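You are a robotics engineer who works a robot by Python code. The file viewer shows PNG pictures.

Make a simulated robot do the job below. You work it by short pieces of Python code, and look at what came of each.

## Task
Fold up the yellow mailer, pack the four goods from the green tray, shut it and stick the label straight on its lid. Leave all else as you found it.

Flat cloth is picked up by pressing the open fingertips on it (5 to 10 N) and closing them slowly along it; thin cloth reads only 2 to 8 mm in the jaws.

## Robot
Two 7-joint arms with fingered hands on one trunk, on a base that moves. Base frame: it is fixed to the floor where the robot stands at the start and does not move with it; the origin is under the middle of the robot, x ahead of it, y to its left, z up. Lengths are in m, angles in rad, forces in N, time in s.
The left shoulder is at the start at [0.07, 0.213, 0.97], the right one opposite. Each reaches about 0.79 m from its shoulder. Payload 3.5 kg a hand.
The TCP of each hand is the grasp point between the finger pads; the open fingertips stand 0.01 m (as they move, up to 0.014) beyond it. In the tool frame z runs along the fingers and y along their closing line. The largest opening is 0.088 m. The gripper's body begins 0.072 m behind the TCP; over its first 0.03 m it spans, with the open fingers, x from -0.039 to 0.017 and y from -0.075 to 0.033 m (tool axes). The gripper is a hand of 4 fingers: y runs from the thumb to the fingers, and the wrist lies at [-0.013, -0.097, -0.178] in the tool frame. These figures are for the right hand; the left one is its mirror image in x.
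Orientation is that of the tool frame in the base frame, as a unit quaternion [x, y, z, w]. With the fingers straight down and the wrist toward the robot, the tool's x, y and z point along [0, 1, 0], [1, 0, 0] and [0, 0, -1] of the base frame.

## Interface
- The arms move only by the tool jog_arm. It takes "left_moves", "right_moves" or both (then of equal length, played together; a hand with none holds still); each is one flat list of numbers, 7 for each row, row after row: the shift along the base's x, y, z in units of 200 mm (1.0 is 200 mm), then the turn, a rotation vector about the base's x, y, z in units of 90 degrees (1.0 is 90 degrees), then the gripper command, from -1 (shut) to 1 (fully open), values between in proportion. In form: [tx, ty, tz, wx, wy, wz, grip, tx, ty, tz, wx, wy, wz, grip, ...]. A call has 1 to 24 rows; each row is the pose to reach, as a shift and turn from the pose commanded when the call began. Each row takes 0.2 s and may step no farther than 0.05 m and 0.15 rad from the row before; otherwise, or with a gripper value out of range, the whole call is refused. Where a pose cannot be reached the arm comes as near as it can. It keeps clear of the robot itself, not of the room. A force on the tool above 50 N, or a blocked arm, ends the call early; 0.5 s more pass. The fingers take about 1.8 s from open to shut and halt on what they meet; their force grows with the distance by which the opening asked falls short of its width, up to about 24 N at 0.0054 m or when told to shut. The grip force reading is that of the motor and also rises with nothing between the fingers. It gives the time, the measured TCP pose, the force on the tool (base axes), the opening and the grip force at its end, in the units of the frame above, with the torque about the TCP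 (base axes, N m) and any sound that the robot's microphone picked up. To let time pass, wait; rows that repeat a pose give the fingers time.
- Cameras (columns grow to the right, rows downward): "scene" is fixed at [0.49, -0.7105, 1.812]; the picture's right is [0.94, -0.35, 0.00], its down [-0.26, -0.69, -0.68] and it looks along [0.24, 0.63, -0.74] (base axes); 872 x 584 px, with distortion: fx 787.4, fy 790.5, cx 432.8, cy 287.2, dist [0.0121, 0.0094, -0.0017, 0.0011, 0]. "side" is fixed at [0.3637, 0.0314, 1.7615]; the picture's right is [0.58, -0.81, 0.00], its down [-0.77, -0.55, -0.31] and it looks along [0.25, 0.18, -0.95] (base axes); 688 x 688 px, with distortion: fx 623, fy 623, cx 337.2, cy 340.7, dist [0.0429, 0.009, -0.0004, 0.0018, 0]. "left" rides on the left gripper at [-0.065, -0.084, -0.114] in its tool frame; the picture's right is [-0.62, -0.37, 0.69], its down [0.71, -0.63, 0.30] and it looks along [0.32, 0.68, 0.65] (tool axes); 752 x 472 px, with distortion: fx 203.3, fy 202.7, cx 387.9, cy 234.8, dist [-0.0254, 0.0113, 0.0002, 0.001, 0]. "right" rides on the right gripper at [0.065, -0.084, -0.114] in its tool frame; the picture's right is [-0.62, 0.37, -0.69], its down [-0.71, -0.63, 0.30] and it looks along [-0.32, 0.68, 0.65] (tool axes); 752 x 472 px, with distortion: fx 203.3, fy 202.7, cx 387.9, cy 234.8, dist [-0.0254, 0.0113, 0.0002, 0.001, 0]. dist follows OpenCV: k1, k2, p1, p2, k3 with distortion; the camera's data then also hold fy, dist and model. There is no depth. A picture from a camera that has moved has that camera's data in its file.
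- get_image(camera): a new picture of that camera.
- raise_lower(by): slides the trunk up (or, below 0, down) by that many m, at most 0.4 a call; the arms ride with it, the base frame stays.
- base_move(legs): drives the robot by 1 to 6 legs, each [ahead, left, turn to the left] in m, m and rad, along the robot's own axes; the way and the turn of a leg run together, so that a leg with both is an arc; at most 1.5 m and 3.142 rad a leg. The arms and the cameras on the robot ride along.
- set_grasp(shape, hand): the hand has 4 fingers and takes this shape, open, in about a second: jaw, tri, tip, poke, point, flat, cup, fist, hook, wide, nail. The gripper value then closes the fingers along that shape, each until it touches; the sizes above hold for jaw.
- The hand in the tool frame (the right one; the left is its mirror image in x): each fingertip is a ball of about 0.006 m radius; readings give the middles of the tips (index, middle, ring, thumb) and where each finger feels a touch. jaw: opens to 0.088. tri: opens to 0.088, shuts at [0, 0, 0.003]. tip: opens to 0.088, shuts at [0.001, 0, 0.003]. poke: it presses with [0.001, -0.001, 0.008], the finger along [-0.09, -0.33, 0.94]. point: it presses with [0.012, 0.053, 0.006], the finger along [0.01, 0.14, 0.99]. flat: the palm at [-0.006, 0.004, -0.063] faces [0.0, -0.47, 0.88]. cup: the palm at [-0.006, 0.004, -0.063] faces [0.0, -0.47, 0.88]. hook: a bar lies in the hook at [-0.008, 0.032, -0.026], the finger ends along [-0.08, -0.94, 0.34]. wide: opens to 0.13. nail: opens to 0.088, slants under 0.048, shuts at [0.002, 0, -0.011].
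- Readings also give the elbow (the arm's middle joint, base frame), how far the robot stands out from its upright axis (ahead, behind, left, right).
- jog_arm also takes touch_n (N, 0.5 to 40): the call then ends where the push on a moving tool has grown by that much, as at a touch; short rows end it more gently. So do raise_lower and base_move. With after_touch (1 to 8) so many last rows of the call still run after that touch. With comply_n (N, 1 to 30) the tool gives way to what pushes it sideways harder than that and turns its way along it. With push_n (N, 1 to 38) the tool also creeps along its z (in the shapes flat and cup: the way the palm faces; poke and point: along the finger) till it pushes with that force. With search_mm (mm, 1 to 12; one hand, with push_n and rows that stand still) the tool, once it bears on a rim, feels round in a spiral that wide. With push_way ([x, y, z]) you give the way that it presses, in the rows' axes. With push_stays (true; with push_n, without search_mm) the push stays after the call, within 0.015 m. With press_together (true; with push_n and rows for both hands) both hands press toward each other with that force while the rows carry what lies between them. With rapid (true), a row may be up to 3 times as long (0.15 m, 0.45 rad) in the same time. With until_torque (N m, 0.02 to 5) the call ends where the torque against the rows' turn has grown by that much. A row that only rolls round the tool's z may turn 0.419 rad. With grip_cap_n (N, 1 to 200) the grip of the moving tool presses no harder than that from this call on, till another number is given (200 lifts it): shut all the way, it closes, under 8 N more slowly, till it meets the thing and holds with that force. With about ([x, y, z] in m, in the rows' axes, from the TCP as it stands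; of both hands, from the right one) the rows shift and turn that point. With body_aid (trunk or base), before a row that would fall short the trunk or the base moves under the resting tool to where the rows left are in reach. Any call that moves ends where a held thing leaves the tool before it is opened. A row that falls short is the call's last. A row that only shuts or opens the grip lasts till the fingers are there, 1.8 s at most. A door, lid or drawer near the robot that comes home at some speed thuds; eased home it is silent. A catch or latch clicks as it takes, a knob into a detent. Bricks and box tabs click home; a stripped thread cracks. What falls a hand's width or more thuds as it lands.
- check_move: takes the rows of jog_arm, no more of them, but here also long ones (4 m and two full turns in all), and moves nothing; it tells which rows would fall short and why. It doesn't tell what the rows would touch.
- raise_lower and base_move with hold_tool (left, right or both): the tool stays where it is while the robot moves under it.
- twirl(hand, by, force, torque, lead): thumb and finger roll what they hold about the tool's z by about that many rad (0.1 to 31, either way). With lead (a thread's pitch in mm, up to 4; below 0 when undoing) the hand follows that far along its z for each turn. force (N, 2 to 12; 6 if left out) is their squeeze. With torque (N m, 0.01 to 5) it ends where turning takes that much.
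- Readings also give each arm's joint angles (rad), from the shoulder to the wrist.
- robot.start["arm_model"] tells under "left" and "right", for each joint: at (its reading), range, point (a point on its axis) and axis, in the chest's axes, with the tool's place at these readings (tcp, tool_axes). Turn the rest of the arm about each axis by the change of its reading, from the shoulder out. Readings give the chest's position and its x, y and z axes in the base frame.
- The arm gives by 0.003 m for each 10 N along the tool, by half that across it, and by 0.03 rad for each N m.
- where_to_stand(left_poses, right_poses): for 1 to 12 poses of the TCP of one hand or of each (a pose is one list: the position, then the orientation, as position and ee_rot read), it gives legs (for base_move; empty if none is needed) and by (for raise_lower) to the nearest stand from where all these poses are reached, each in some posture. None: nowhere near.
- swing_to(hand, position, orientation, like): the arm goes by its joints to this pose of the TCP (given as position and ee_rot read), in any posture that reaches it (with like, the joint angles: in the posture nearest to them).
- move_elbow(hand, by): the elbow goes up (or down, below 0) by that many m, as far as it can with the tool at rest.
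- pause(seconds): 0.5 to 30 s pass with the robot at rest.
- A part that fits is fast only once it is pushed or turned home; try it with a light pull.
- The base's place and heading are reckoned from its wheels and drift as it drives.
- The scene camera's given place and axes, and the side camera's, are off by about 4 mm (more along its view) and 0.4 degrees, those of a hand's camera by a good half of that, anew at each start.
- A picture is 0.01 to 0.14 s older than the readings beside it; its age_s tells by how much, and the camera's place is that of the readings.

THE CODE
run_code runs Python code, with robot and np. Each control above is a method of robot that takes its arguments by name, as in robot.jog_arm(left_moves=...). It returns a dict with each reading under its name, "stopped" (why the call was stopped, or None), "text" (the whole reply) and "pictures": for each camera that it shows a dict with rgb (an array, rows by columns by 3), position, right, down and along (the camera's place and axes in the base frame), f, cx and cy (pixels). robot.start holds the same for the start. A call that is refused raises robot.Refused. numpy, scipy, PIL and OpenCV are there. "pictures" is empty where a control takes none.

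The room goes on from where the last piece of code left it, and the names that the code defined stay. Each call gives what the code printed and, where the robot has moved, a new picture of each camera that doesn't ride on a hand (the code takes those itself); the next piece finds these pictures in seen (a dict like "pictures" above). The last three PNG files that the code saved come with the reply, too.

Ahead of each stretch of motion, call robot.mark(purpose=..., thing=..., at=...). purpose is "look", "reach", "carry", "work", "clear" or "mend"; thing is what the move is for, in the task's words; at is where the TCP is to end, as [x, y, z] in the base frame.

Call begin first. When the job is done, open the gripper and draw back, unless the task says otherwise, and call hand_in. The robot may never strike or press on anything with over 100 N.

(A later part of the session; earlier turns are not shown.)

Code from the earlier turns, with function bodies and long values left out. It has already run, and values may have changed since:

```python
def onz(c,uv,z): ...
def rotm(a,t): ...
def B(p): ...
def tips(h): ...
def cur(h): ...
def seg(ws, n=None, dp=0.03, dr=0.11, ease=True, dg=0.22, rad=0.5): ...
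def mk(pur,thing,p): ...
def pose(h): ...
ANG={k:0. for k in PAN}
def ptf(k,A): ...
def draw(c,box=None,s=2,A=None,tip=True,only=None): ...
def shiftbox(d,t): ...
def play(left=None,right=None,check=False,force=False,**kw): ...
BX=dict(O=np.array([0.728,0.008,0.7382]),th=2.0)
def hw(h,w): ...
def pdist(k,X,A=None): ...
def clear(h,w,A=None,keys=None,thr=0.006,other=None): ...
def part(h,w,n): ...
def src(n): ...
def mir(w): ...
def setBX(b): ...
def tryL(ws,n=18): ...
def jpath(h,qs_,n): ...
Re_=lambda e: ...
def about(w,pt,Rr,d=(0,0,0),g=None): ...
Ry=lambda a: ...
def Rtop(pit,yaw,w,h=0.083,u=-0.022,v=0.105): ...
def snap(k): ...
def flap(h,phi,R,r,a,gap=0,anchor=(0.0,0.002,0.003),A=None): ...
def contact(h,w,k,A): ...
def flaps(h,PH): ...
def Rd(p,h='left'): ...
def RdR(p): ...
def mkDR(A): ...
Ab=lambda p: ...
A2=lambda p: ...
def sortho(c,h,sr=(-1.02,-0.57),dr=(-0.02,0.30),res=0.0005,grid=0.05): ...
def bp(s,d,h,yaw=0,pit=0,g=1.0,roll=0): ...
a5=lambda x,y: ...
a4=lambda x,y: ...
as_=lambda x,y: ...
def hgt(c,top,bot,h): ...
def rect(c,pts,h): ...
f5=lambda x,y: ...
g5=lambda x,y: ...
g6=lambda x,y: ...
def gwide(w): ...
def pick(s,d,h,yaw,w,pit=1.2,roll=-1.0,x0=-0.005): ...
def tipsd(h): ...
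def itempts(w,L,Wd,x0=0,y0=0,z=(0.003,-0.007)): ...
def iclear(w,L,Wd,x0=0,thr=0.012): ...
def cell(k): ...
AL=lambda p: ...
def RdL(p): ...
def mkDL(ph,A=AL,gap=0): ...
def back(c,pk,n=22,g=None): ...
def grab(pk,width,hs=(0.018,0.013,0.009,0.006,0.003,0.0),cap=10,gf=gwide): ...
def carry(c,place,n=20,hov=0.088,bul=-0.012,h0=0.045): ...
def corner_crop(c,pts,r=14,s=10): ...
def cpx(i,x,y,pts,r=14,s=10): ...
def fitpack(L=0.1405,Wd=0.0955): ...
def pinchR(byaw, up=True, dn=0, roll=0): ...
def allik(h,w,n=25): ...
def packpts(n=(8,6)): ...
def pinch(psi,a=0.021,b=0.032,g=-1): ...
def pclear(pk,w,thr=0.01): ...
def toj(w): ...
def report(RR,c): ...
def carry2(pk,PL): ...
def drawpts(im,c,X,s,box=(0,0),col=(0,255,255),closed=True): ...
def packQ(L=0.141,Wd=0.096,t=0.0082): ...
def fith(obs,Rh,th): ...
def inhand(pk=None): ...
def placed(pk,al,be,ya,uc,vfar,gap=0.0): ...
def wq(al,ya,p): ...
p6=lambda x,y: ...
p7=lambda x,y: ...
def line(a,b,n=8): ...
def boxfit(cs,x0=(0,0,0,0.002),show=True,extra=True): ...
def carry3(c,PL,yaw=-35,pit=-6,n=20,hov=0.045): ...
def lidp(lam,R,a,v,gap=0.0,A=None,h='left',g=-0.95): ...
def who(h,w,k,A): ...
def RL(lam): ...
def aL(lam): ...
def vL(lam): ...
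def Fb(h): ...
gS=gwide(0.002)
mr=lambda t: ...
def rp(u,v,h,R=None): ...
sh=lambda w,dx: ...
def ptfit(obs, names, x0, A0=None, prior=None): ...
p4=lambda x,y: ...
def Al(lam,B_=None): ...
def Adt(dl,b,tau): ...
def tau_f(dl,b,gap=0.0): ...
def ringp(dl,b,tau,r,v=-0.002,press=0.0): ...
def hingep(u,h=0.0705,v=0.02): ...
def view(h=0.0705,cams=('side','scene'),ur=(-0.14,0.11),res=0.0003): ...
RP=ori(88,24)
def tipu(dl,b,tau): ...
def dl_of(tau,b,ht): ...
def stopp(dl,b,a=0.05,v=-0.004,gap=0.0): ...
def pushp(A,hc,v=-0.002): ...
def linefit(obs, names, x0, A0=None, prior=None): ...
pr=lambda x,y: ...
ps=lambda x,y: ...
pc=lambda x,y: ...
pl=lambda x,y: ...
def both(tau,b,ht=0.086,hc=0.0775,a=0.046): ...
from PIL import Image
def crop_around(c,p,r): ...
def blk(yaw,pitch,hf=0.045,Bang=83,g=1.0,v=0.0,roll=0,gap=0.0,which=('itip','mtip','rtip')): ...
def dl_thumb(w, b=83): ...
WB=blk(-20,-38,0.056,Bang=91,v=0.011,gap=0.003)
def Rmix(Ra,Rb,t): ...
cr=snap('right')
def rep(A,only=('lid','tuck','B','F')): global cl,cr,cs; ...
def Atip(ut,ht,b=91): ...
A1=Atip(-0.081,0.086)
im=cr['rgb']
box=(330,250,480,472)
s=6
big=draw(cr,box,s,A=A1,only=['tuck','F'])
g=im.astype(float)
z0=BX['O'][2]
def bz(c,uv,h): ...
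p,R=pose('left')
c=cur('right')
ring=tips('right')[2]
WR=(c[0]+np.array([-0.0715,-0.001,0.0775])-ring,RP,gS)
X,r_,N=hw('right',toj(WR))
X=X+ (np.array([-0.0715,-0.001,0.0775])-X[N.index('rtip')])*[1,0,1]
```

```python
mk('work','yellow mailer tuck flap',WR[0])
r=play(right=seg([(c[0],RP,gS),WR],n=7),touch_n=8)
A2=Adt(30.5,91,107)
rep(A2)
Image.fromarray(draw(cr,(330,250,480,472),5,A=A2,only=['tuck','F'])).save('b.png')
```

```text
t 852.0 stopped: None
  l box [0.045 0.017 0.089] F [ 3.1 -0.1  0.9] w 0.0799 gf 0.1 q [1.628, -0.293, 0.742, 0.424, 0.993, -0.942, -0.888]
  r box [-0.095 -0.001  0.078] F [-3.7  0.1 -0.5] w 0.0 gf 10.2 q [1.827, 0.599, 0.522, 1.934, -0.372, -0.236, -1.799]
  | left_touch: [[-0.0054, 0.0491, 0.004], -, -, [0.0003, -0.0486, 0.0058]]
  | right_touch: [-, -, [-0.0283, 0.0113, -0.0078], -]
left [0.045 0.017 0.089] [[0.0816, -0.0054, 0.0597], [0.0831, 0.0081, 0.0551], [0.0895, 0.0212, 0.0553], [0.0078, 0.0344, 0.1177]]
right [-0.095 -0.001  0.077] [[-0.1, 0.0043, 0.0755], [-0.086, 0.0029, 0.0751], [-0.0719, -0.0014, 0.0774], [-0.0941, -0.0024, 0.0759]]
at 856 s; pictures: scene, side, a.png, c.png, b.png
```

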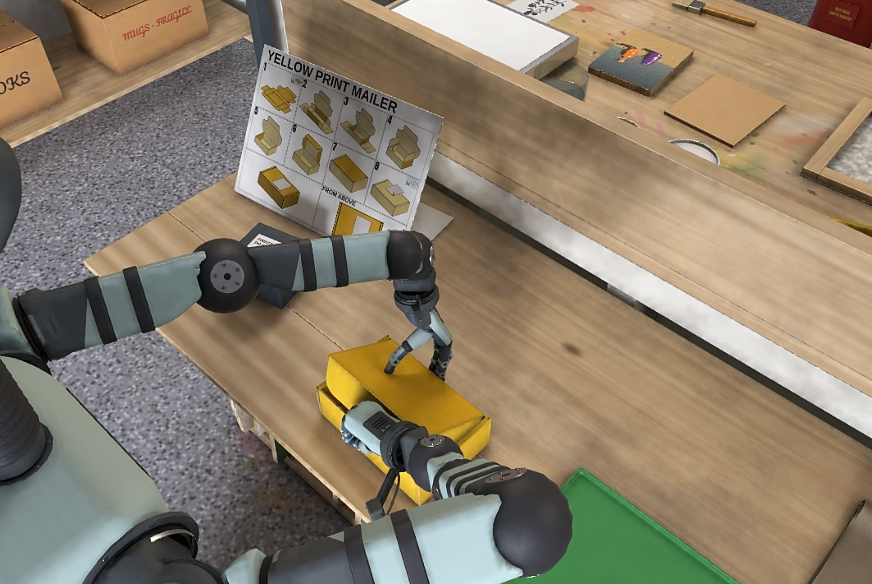

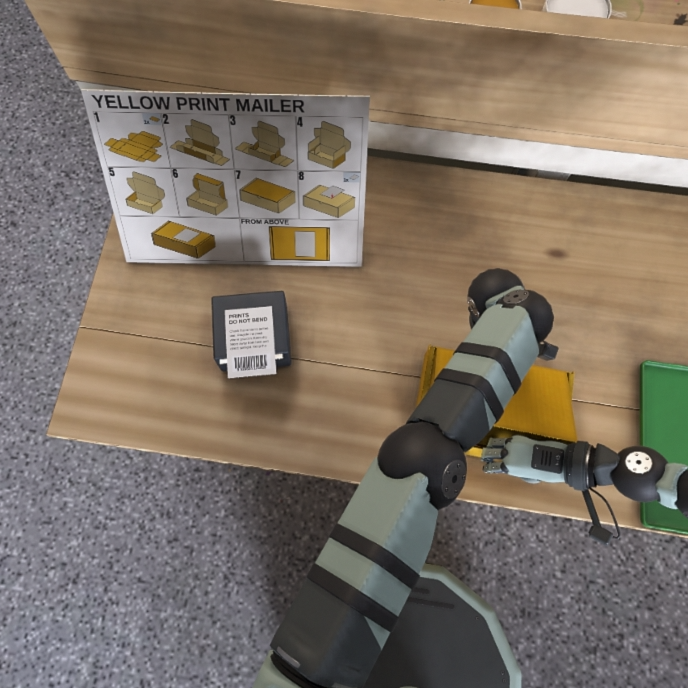

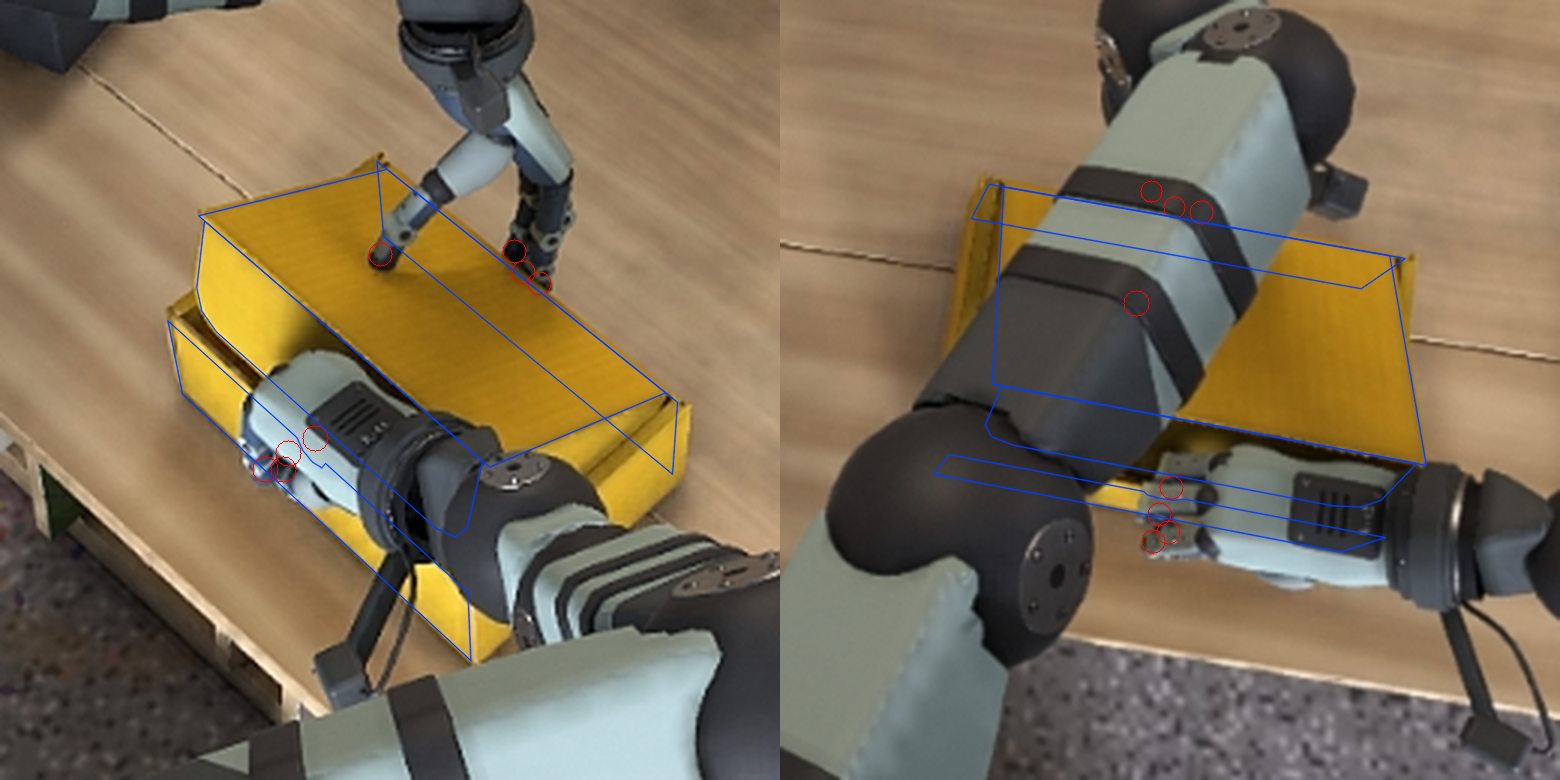

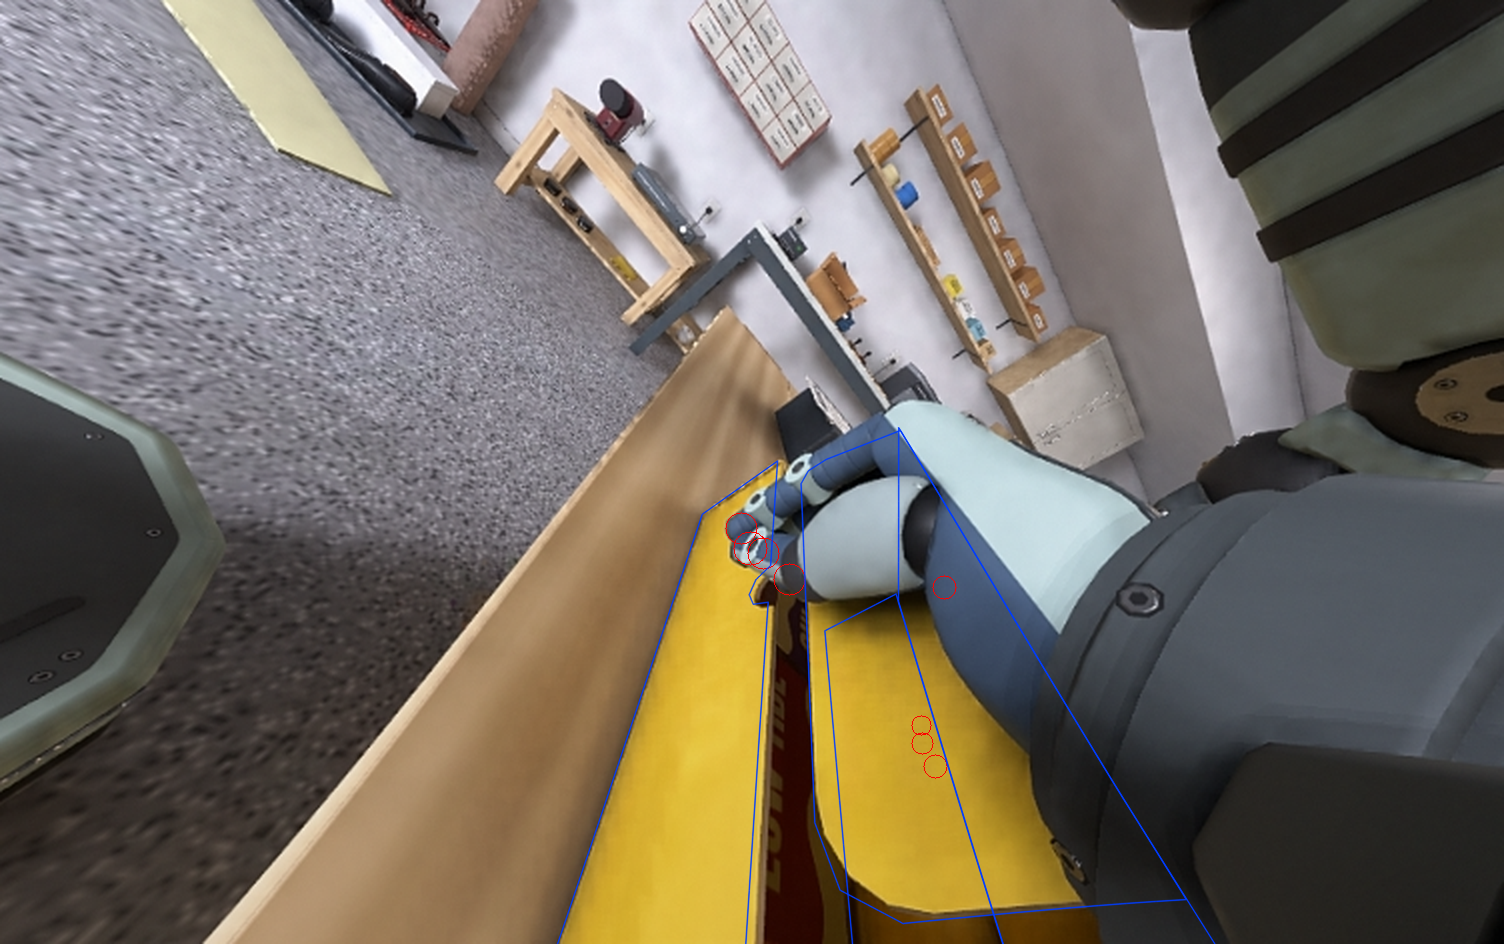

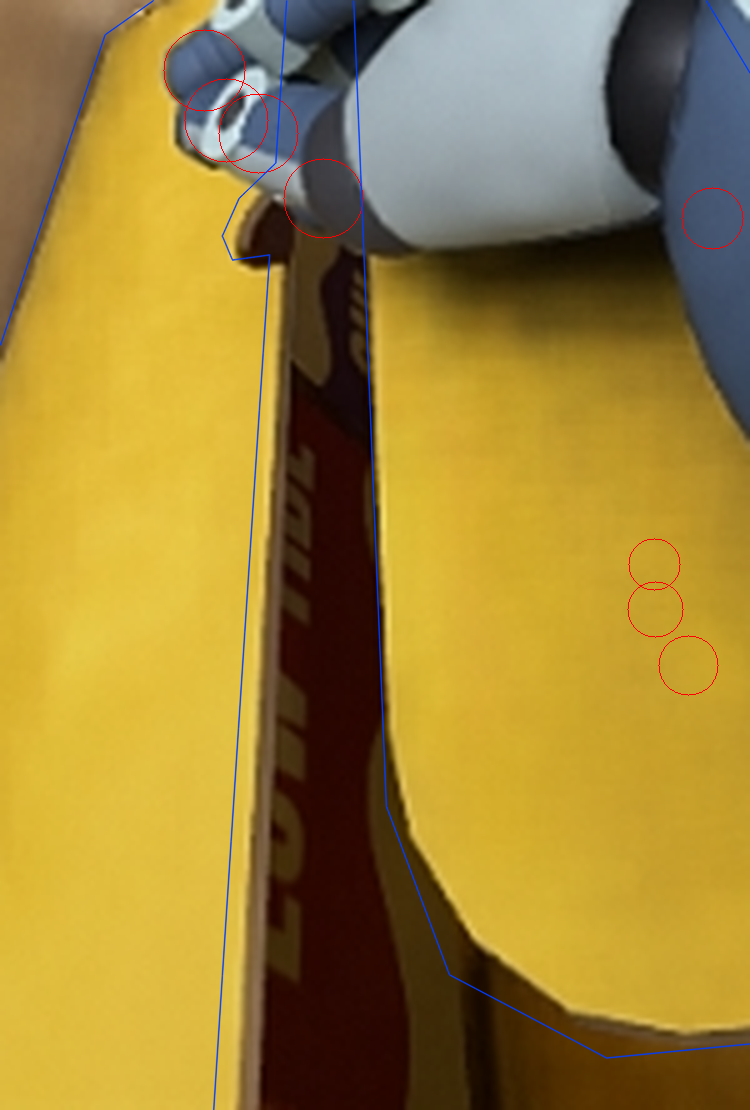

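```python
wl=cur('left')
WB2=(WB[0]-[0.005,0.003,0],WB[1],1.0)
def rotabout(w,pt,deg):
    Rr=rotm([0,1,0],-np.radians(deg)); return (pt+Rr@(w[0]-pt),Rr@w[1],w[2])
piv=part('left',WB2,'itip'); print(piv,wl[0]-WB2[0])
for d in(0,4,6,7,8,10,12): 
    w=rotabout(WB2,piv,d); print(d,dl_thumb(w,91),who('left',w,'B',{'B':91})[:2])
WL1=rotabout(WB2,piv,6.5)
mk('work','yellow mailer lid',WL1[0])
r=play(left=seg([WB2,WL1],n=5),start={'left':WB2},force=True,touch_n=12)
A2=Adt(25.5,91,107)
rep(A2)
Image.fromarray(draw(cr,(330,250,480,472),4,A=A2,only=['tuck','F'])).save('b.png')
```

```text
[ 0.078 -0.005  0.059] [ 0.001  0.001 -0.   ]
0 (np.float64(29.75), 'ttip', np.float64(0.082), np.float64(0.034)) [('itip', np.float64(-2.0)), ('mtip', np.float64(1.8))]
4 (np.float64(25.5), 'ttip', np.float64(0.082), np.float64(0.034)) [('itip', np.float64(-2.0)), ('idip', np.float64(1.8))]
6 (np.float64(23.25), 'ttip', np.float64(0.082), np.float64(0.034)) [('itip', np.float64(-2.0)), ('idip', np.float64(1.4))]
7 (np.float64(22.0), 'ttip', np.float64(0.082), np.float64(0.034)) [('itip', np.float64(-2.0)), ('idip', np.float64(1.2))]
8 (np.float64(21.0), 'ttip', np.float64(0.083), np.float64(0.034)) [('itip', np.float64(-2.0)), ('idip', np.float64(1.0))]
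10 (np.float64(18.75), 'ttip', np.float64(0.083), np.float64(0.034)) [('itip', np.float64(-2.0)), ('idip', np.float64(0.6))]
12 (np.float64(16.5), 'ttip', np.float64(0.083), np.float64(0.034)) [('itip', np.float64(-2.0)), ('idip', np.float64(0.3))]
t 858.2 stopped: None
  l box [0.042 0.017 0.085] F [4.7 0.4 2.2] w 0.0787 gf 0.1 q [1.684, -0.08, 1.089, 0.817, 1.044, -0.476, -0.867]
  r box [-0.095 -0.     0.077] F [-3.6 -0.2 -1.3] w 0.0 gf 10.6 q [1.827, 0.599, 0.524, 1.934, -0.372, -0.236, -1.798]
  | left_touch: [[-0.0062, 0.048, 0.0047], -, -, [0.0014, -0.0491, 0.0061]]
  | right_touch: [-, -, [-0.0302, 0.0123, -0.0091], -]
left [0.042 0.017 0.085] [[0.0807, -0.0047, 0.0598], [0.0838, 0.0084, 0.0561], [0.09, 0.021, 0.0568], [0.0045, 0.0331, 0.1069]]
right [-0.095 -0.     0.077] [[-0.1002, 0.0048, 0.0753], [-0.0862, 0.0034, 0.0748], [-0.0723, -0.0002, 0.0775], [-0.0943, -0.002, 0.0756]]
at 862 s; pictures: scene, side, a.png, c.png, b.png
```

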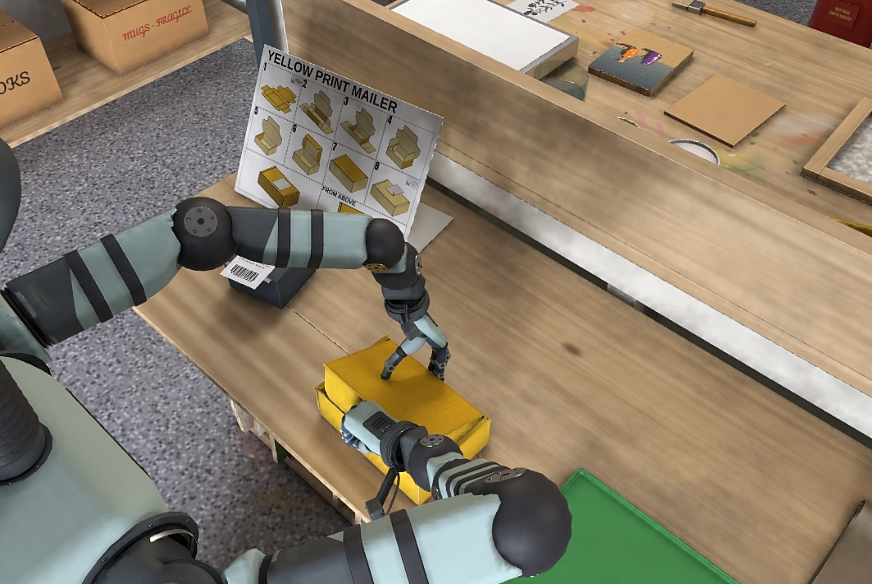

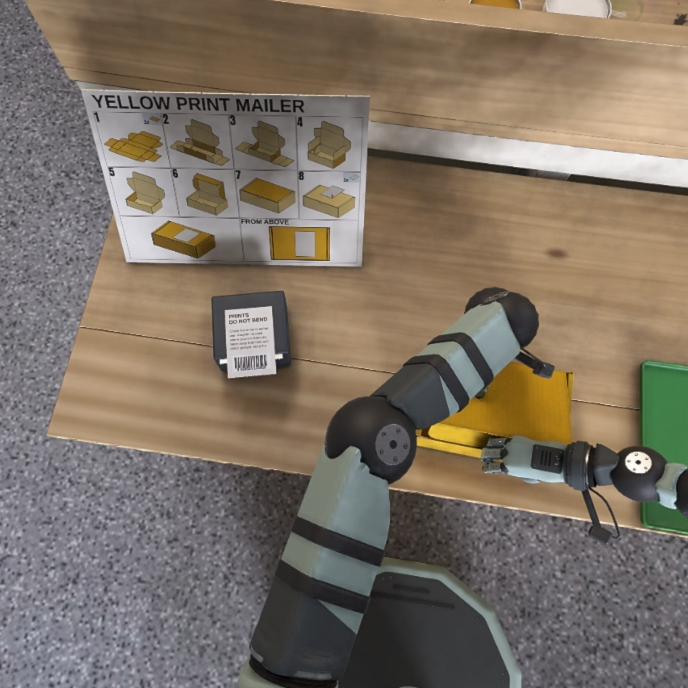

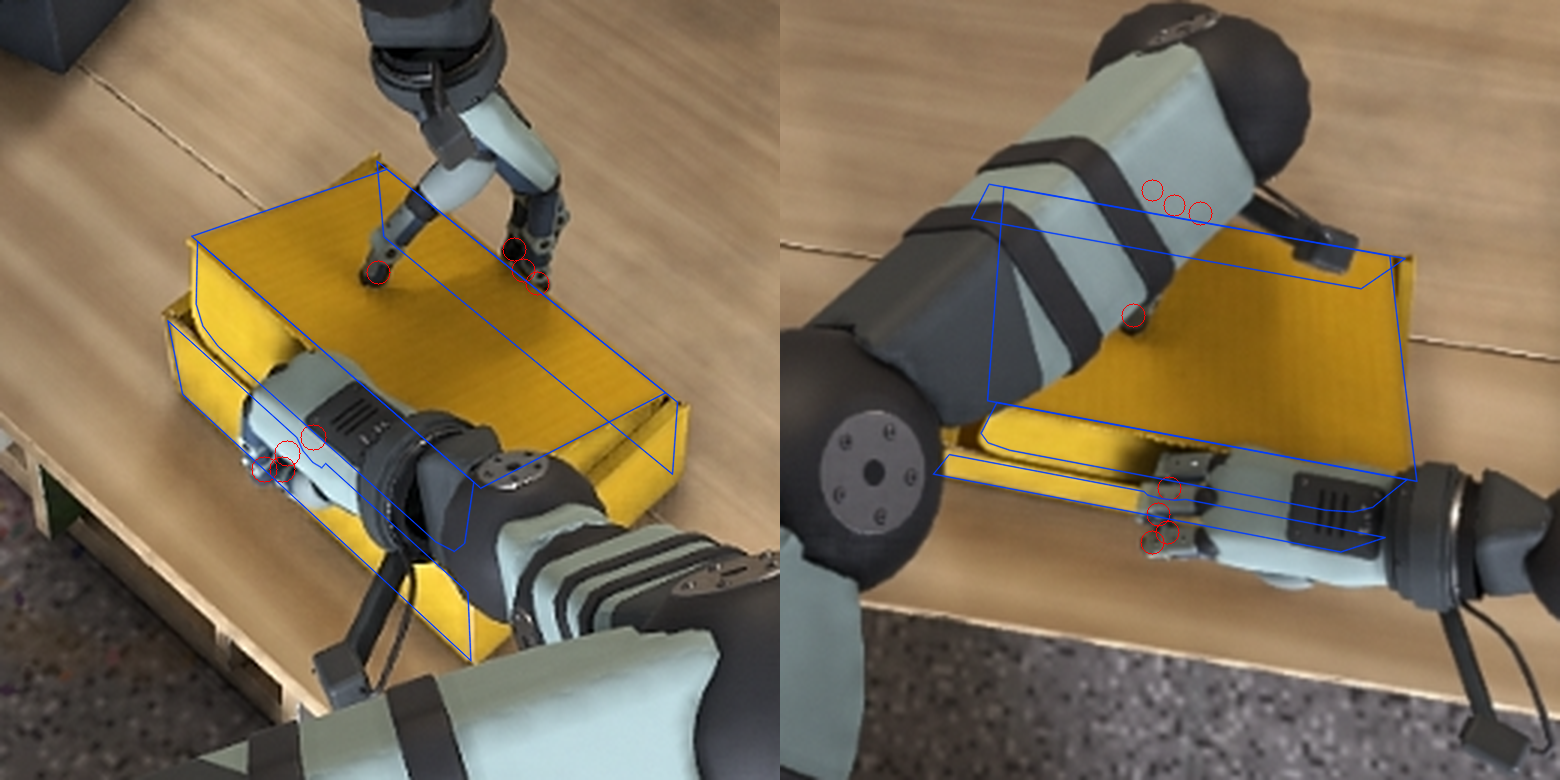

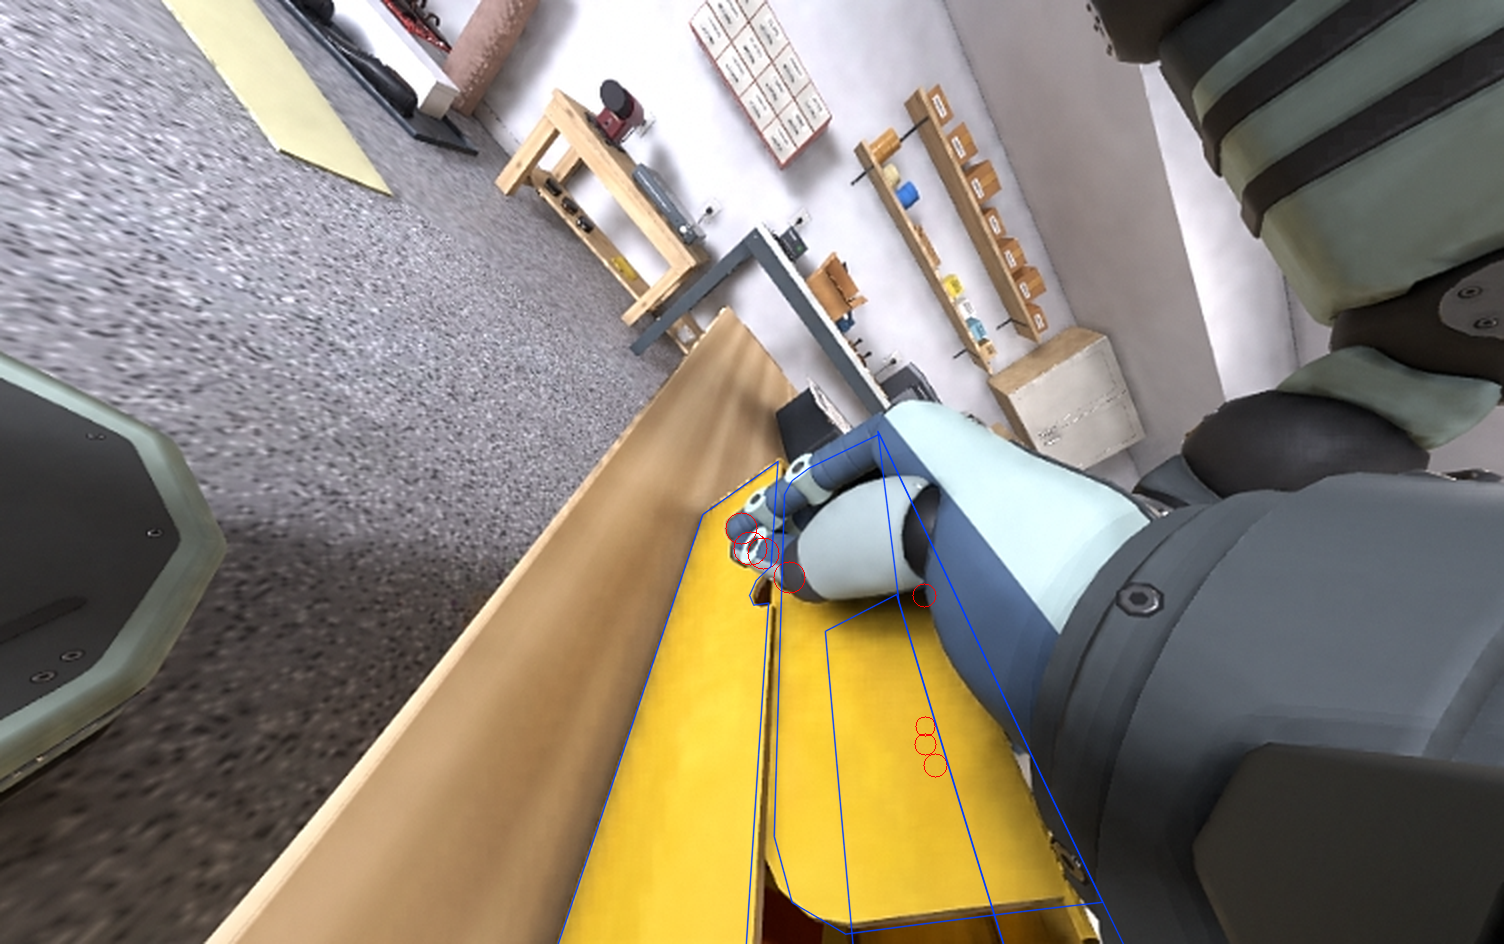

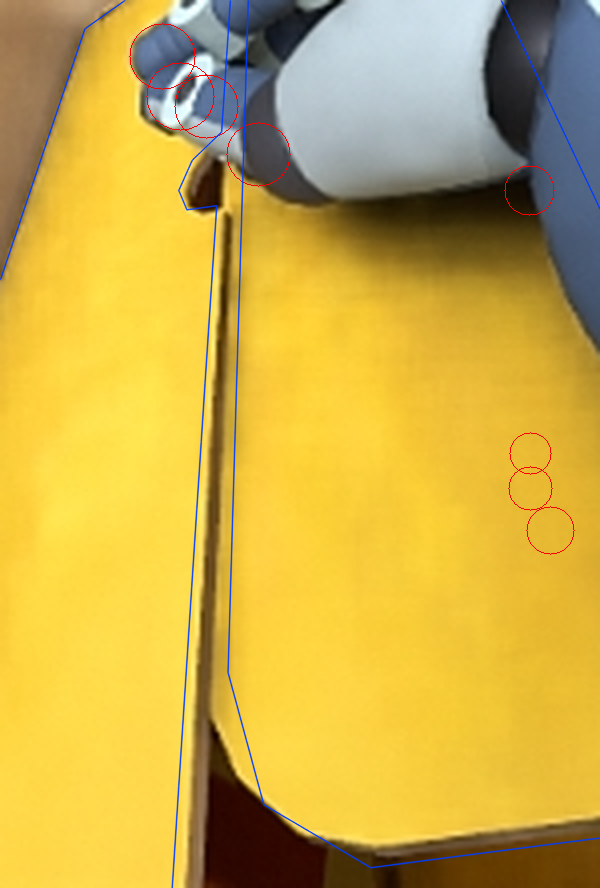

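```python
WL2=rotabout(WB2,piv,10.5)
WL3=rotabout(WB2,piv,14); WL3=(WL3[0]+[0.003,0,-0.011],WL3[1],1.0)
for w in(WL2,WL3): print(dl_thumb(w,91),who('left',w,'B',{'B':91})[:2],part('left',w,'ttip').round(3),part('left',w,'itip').round(3))
WRa=(WR[0]+[-0.008,0,0.0],RP,gS); WRb=(WR[0]+[-0.04,-0.025,0.012],RP,gS)
PLl=seg([WL1,WL2],n=3,ease=False)+seg([WL2,WL3],n=7)
PRr=seg([WR,WRa],n=3,ease=False)+seg([WRa,WRb],n=7)
mk('work','yellow mailer lid',WL3[0])
r=play(left=PLl,right=PRr,start={'left':WL1,'right':WR},force=True,touch_n=12)
A2=Adt(5,91,92)
rep(A2)
```

```text
(np.float64(18.25), 'ttip', np.float64(0.083), np.float64(0.034)) [('itip', np.float64(-2.0)), ('idip', np.float64(0.6))] [-0.003  0.034  0.103] [ 0.078 -0.005  0.059]
(np.float64(7.0), 'ttip', np.float64(0.077), np.float64(0.034)) [('itip', np.float64(0.9)), ('idip', np.float64(2.7))] [-0.003  0.034  0.087] [ 0.081 -0.005  0.048]
t 865.5 stopped: None
  l box [0.04  0.018 0.068] F [-0.1  0.2  2.7] w 0.0752 gf 0.0 q [1.67, 0.038, 1.15, 1.075, 0.962, -0.209, -0.777]
  r box [-0.133 -0.027  0.09 ] F [ 1.  -0.7  0.8] w 0.0 gf 9.8 q [1.922, 0.707, 0.426, 2.112, -0.363, -0.202, -1.892]
  | left_touch: [-, -, -, [0.0014, -0.0472, 0.0061]]
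left [0.04  0.018 0.068] [[0.0797, -0.0035, 0.0472], [0.0846, 0.01, 0.0438], [0.0906, 0.0227, 0.0453], [-0.0005, 0.0343, 0.0842]]
right [-0.133 -0.027  0.09 ] [[-0.138, -0.0222, 0.088], [-0.1241, -0.0236, 0.0876], [-0.1101, -0.0265, 0.0902], [-0.1322, -0.0289, 0.0883]]
at 869 s; pictures: scene, side, a.png, b.png, c.png
```

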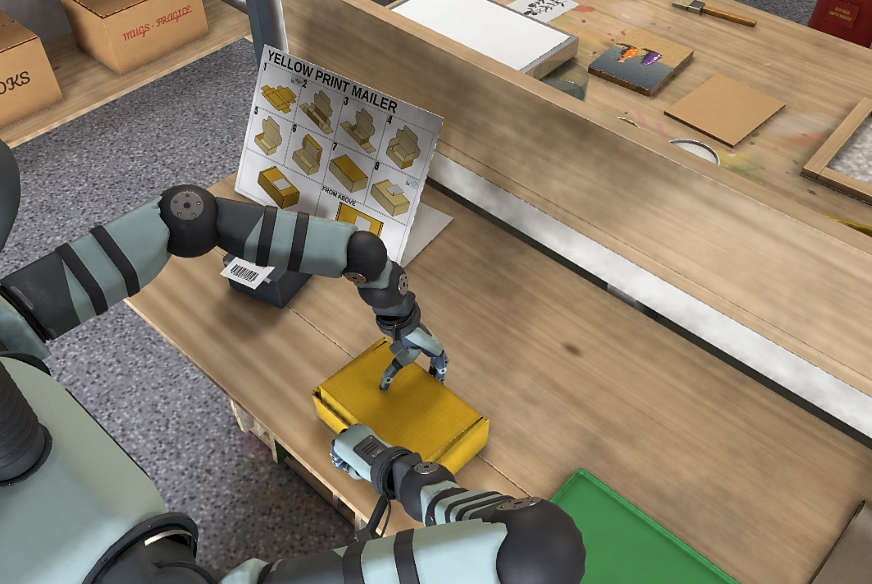

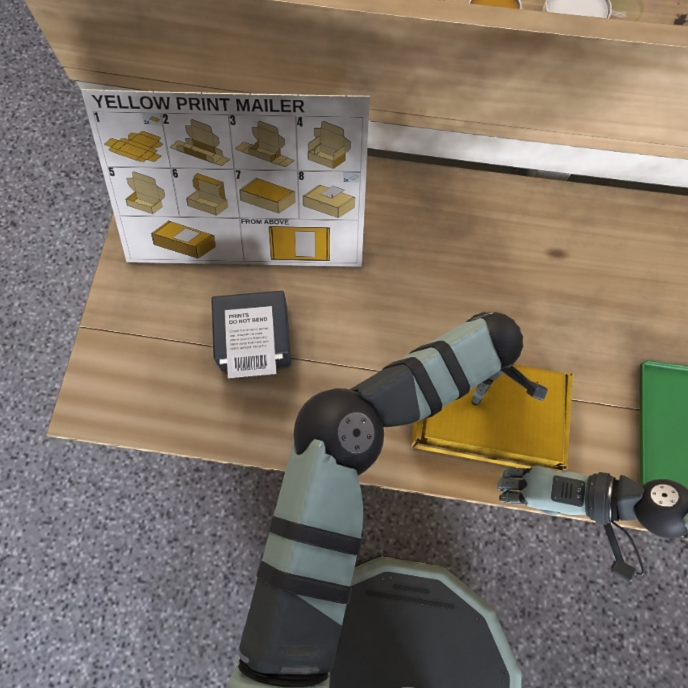

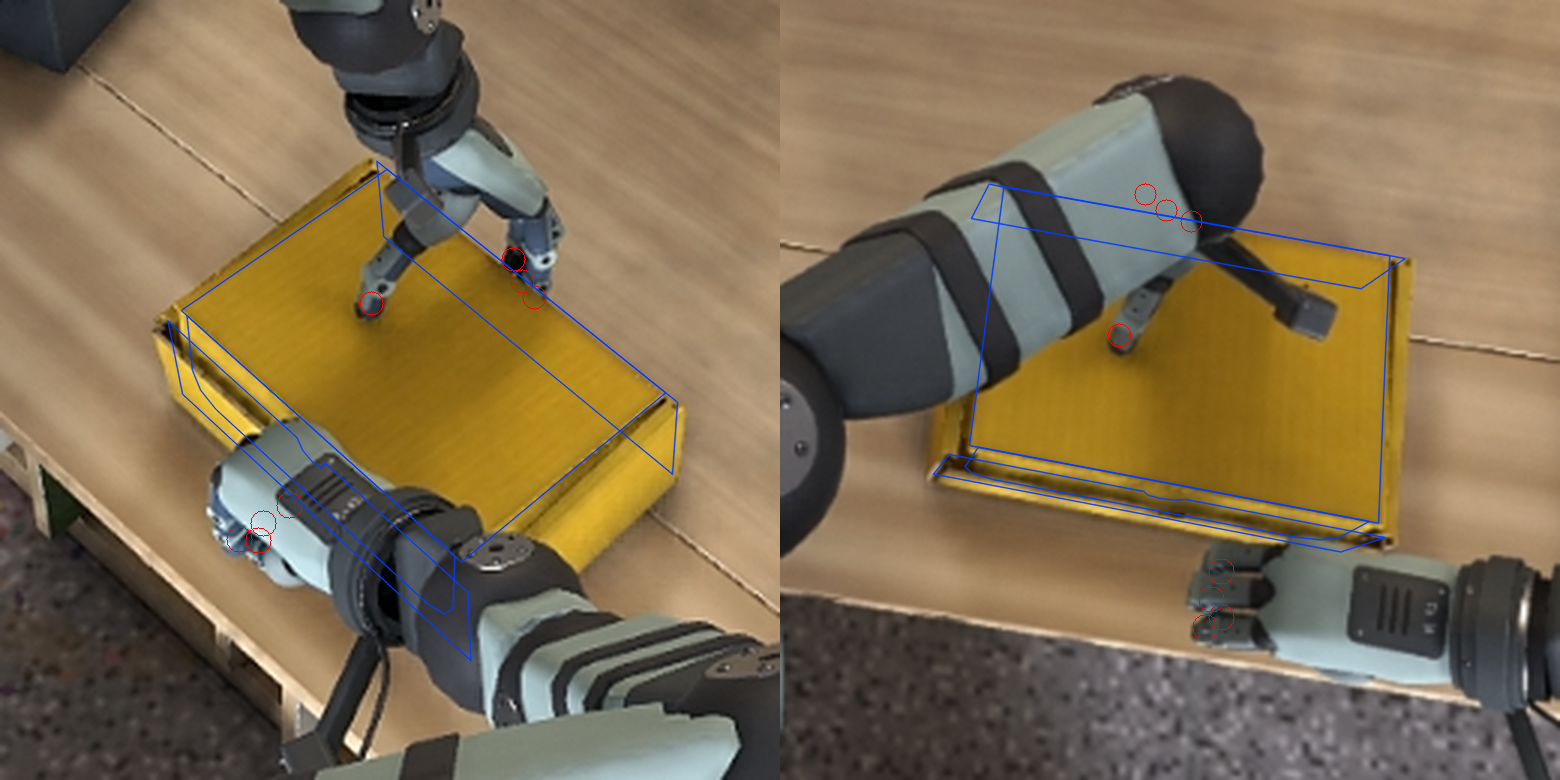

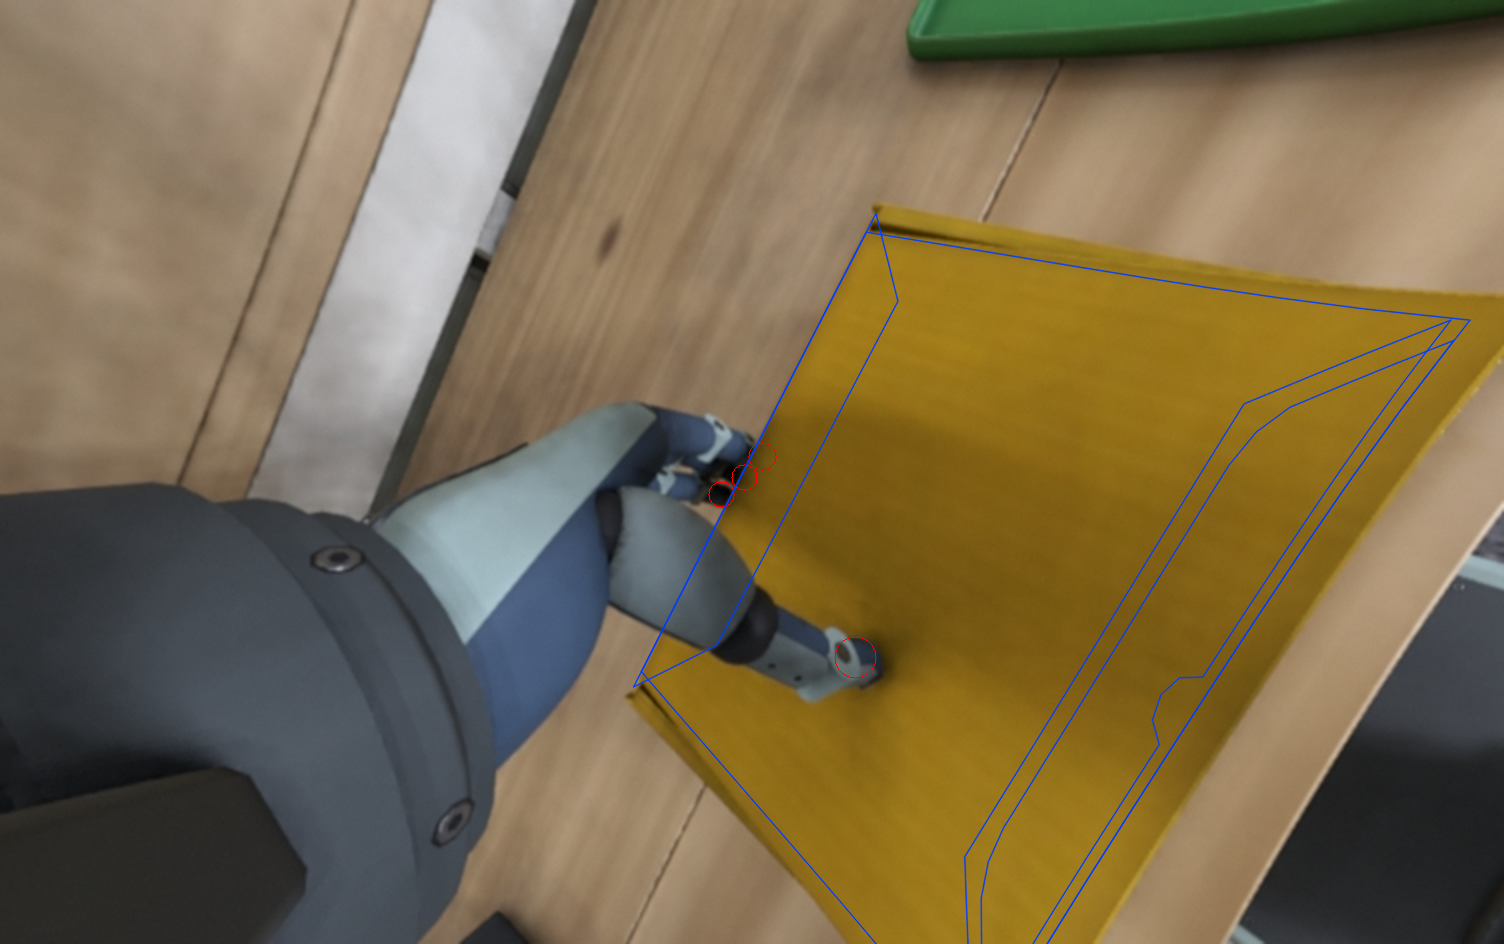

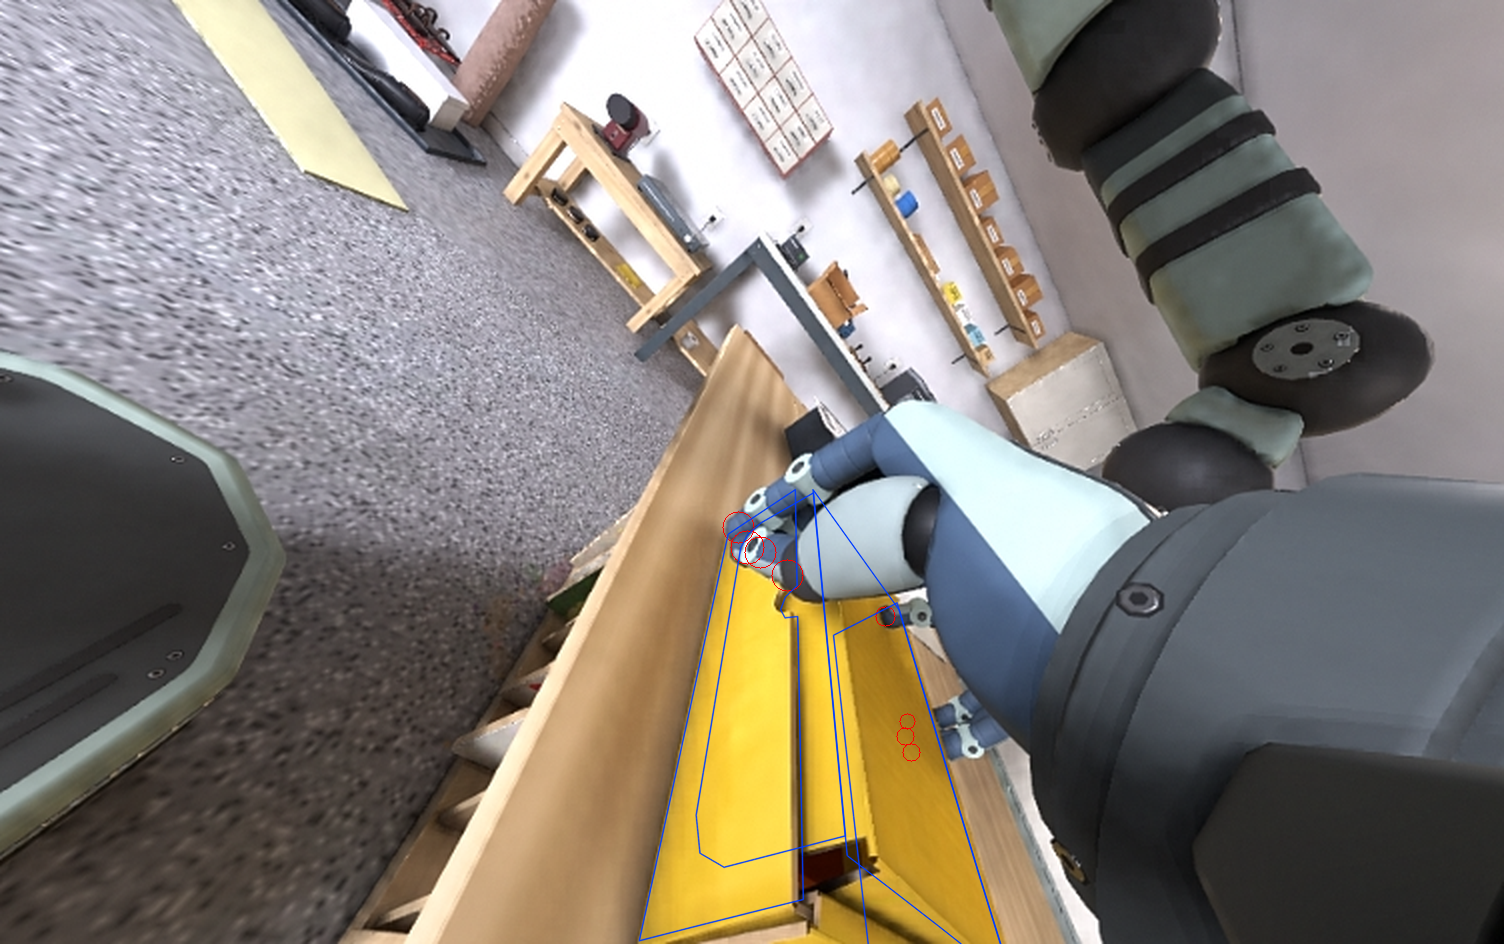

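```python
WL4=rotabout(WB2,piv,16); WL4=(WL4[0]+[0.005,0,-0.028],WL4[1],1.0)
print(dl_thumb(WL4,91),who('left',WL4,'B',{'B':91})[:2],part('left',WL4,'ttip').round(3),part('left',WL4,'itip').round(3))
mk('work','yellow mailer lid',WL4[0])
r=play(left=seg([WL3,WL4],n=8,ease=False),start={'left':WL3},force=True,touch_n=6)
A2=Adt(0,91,90)
rep(A2)
```

```text
(np.float64(-3.0), 'ttip', np.float64(0.075), np.float64(0.034)) [('itip', np.float64(2.6)), ('ipip', np.float64(3.9))] [-0.002  0.034  0.067] [ 0.083 -0.005  0.031]
t 872.4 stopped: stopped in row 8 (left hand): the force on the tool changed by as much as was asked; the commanded pose now lies on the row's line, as far along as the tool got
  l box [0.042 0.018 0.056] F [-0.2 -0.4  2.8] w 0.0752 gf 0.0 q [1.653, 0.038, 1.134, 1.087, 0.93, -0.171, -0.775]
  r box [-0.133 -0.027  0.09 ] F [1.  0.7 0.3] w 0.0 gf 10.2 q [1.922, 0.705, 0.424, 2.112, -0.363, -0.202, -1.892]
  | left_touch: [-, -, -, [0.0006, -0.0443, 0.0053]]
left [0.042 0.018 0.056] [[0.0822, -0.0037, 0.0369], [0.0873, 0.0098, 0.0337], [0.0933, 0.0224, 0.0355], [0.0007, 0.0327, 0.0737]]
right [-0.133 -0.027  0.09 ] [[-0.1381, -0.0222, 0.0879], [-0.1241, -0.0237, 0.0874], [-0.1102, -0.0265, 0.0901], [-0.1322, -0.029, 0.0882]]
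at 876 s; pictures: scene, side, a.png, b.png, c.png
```

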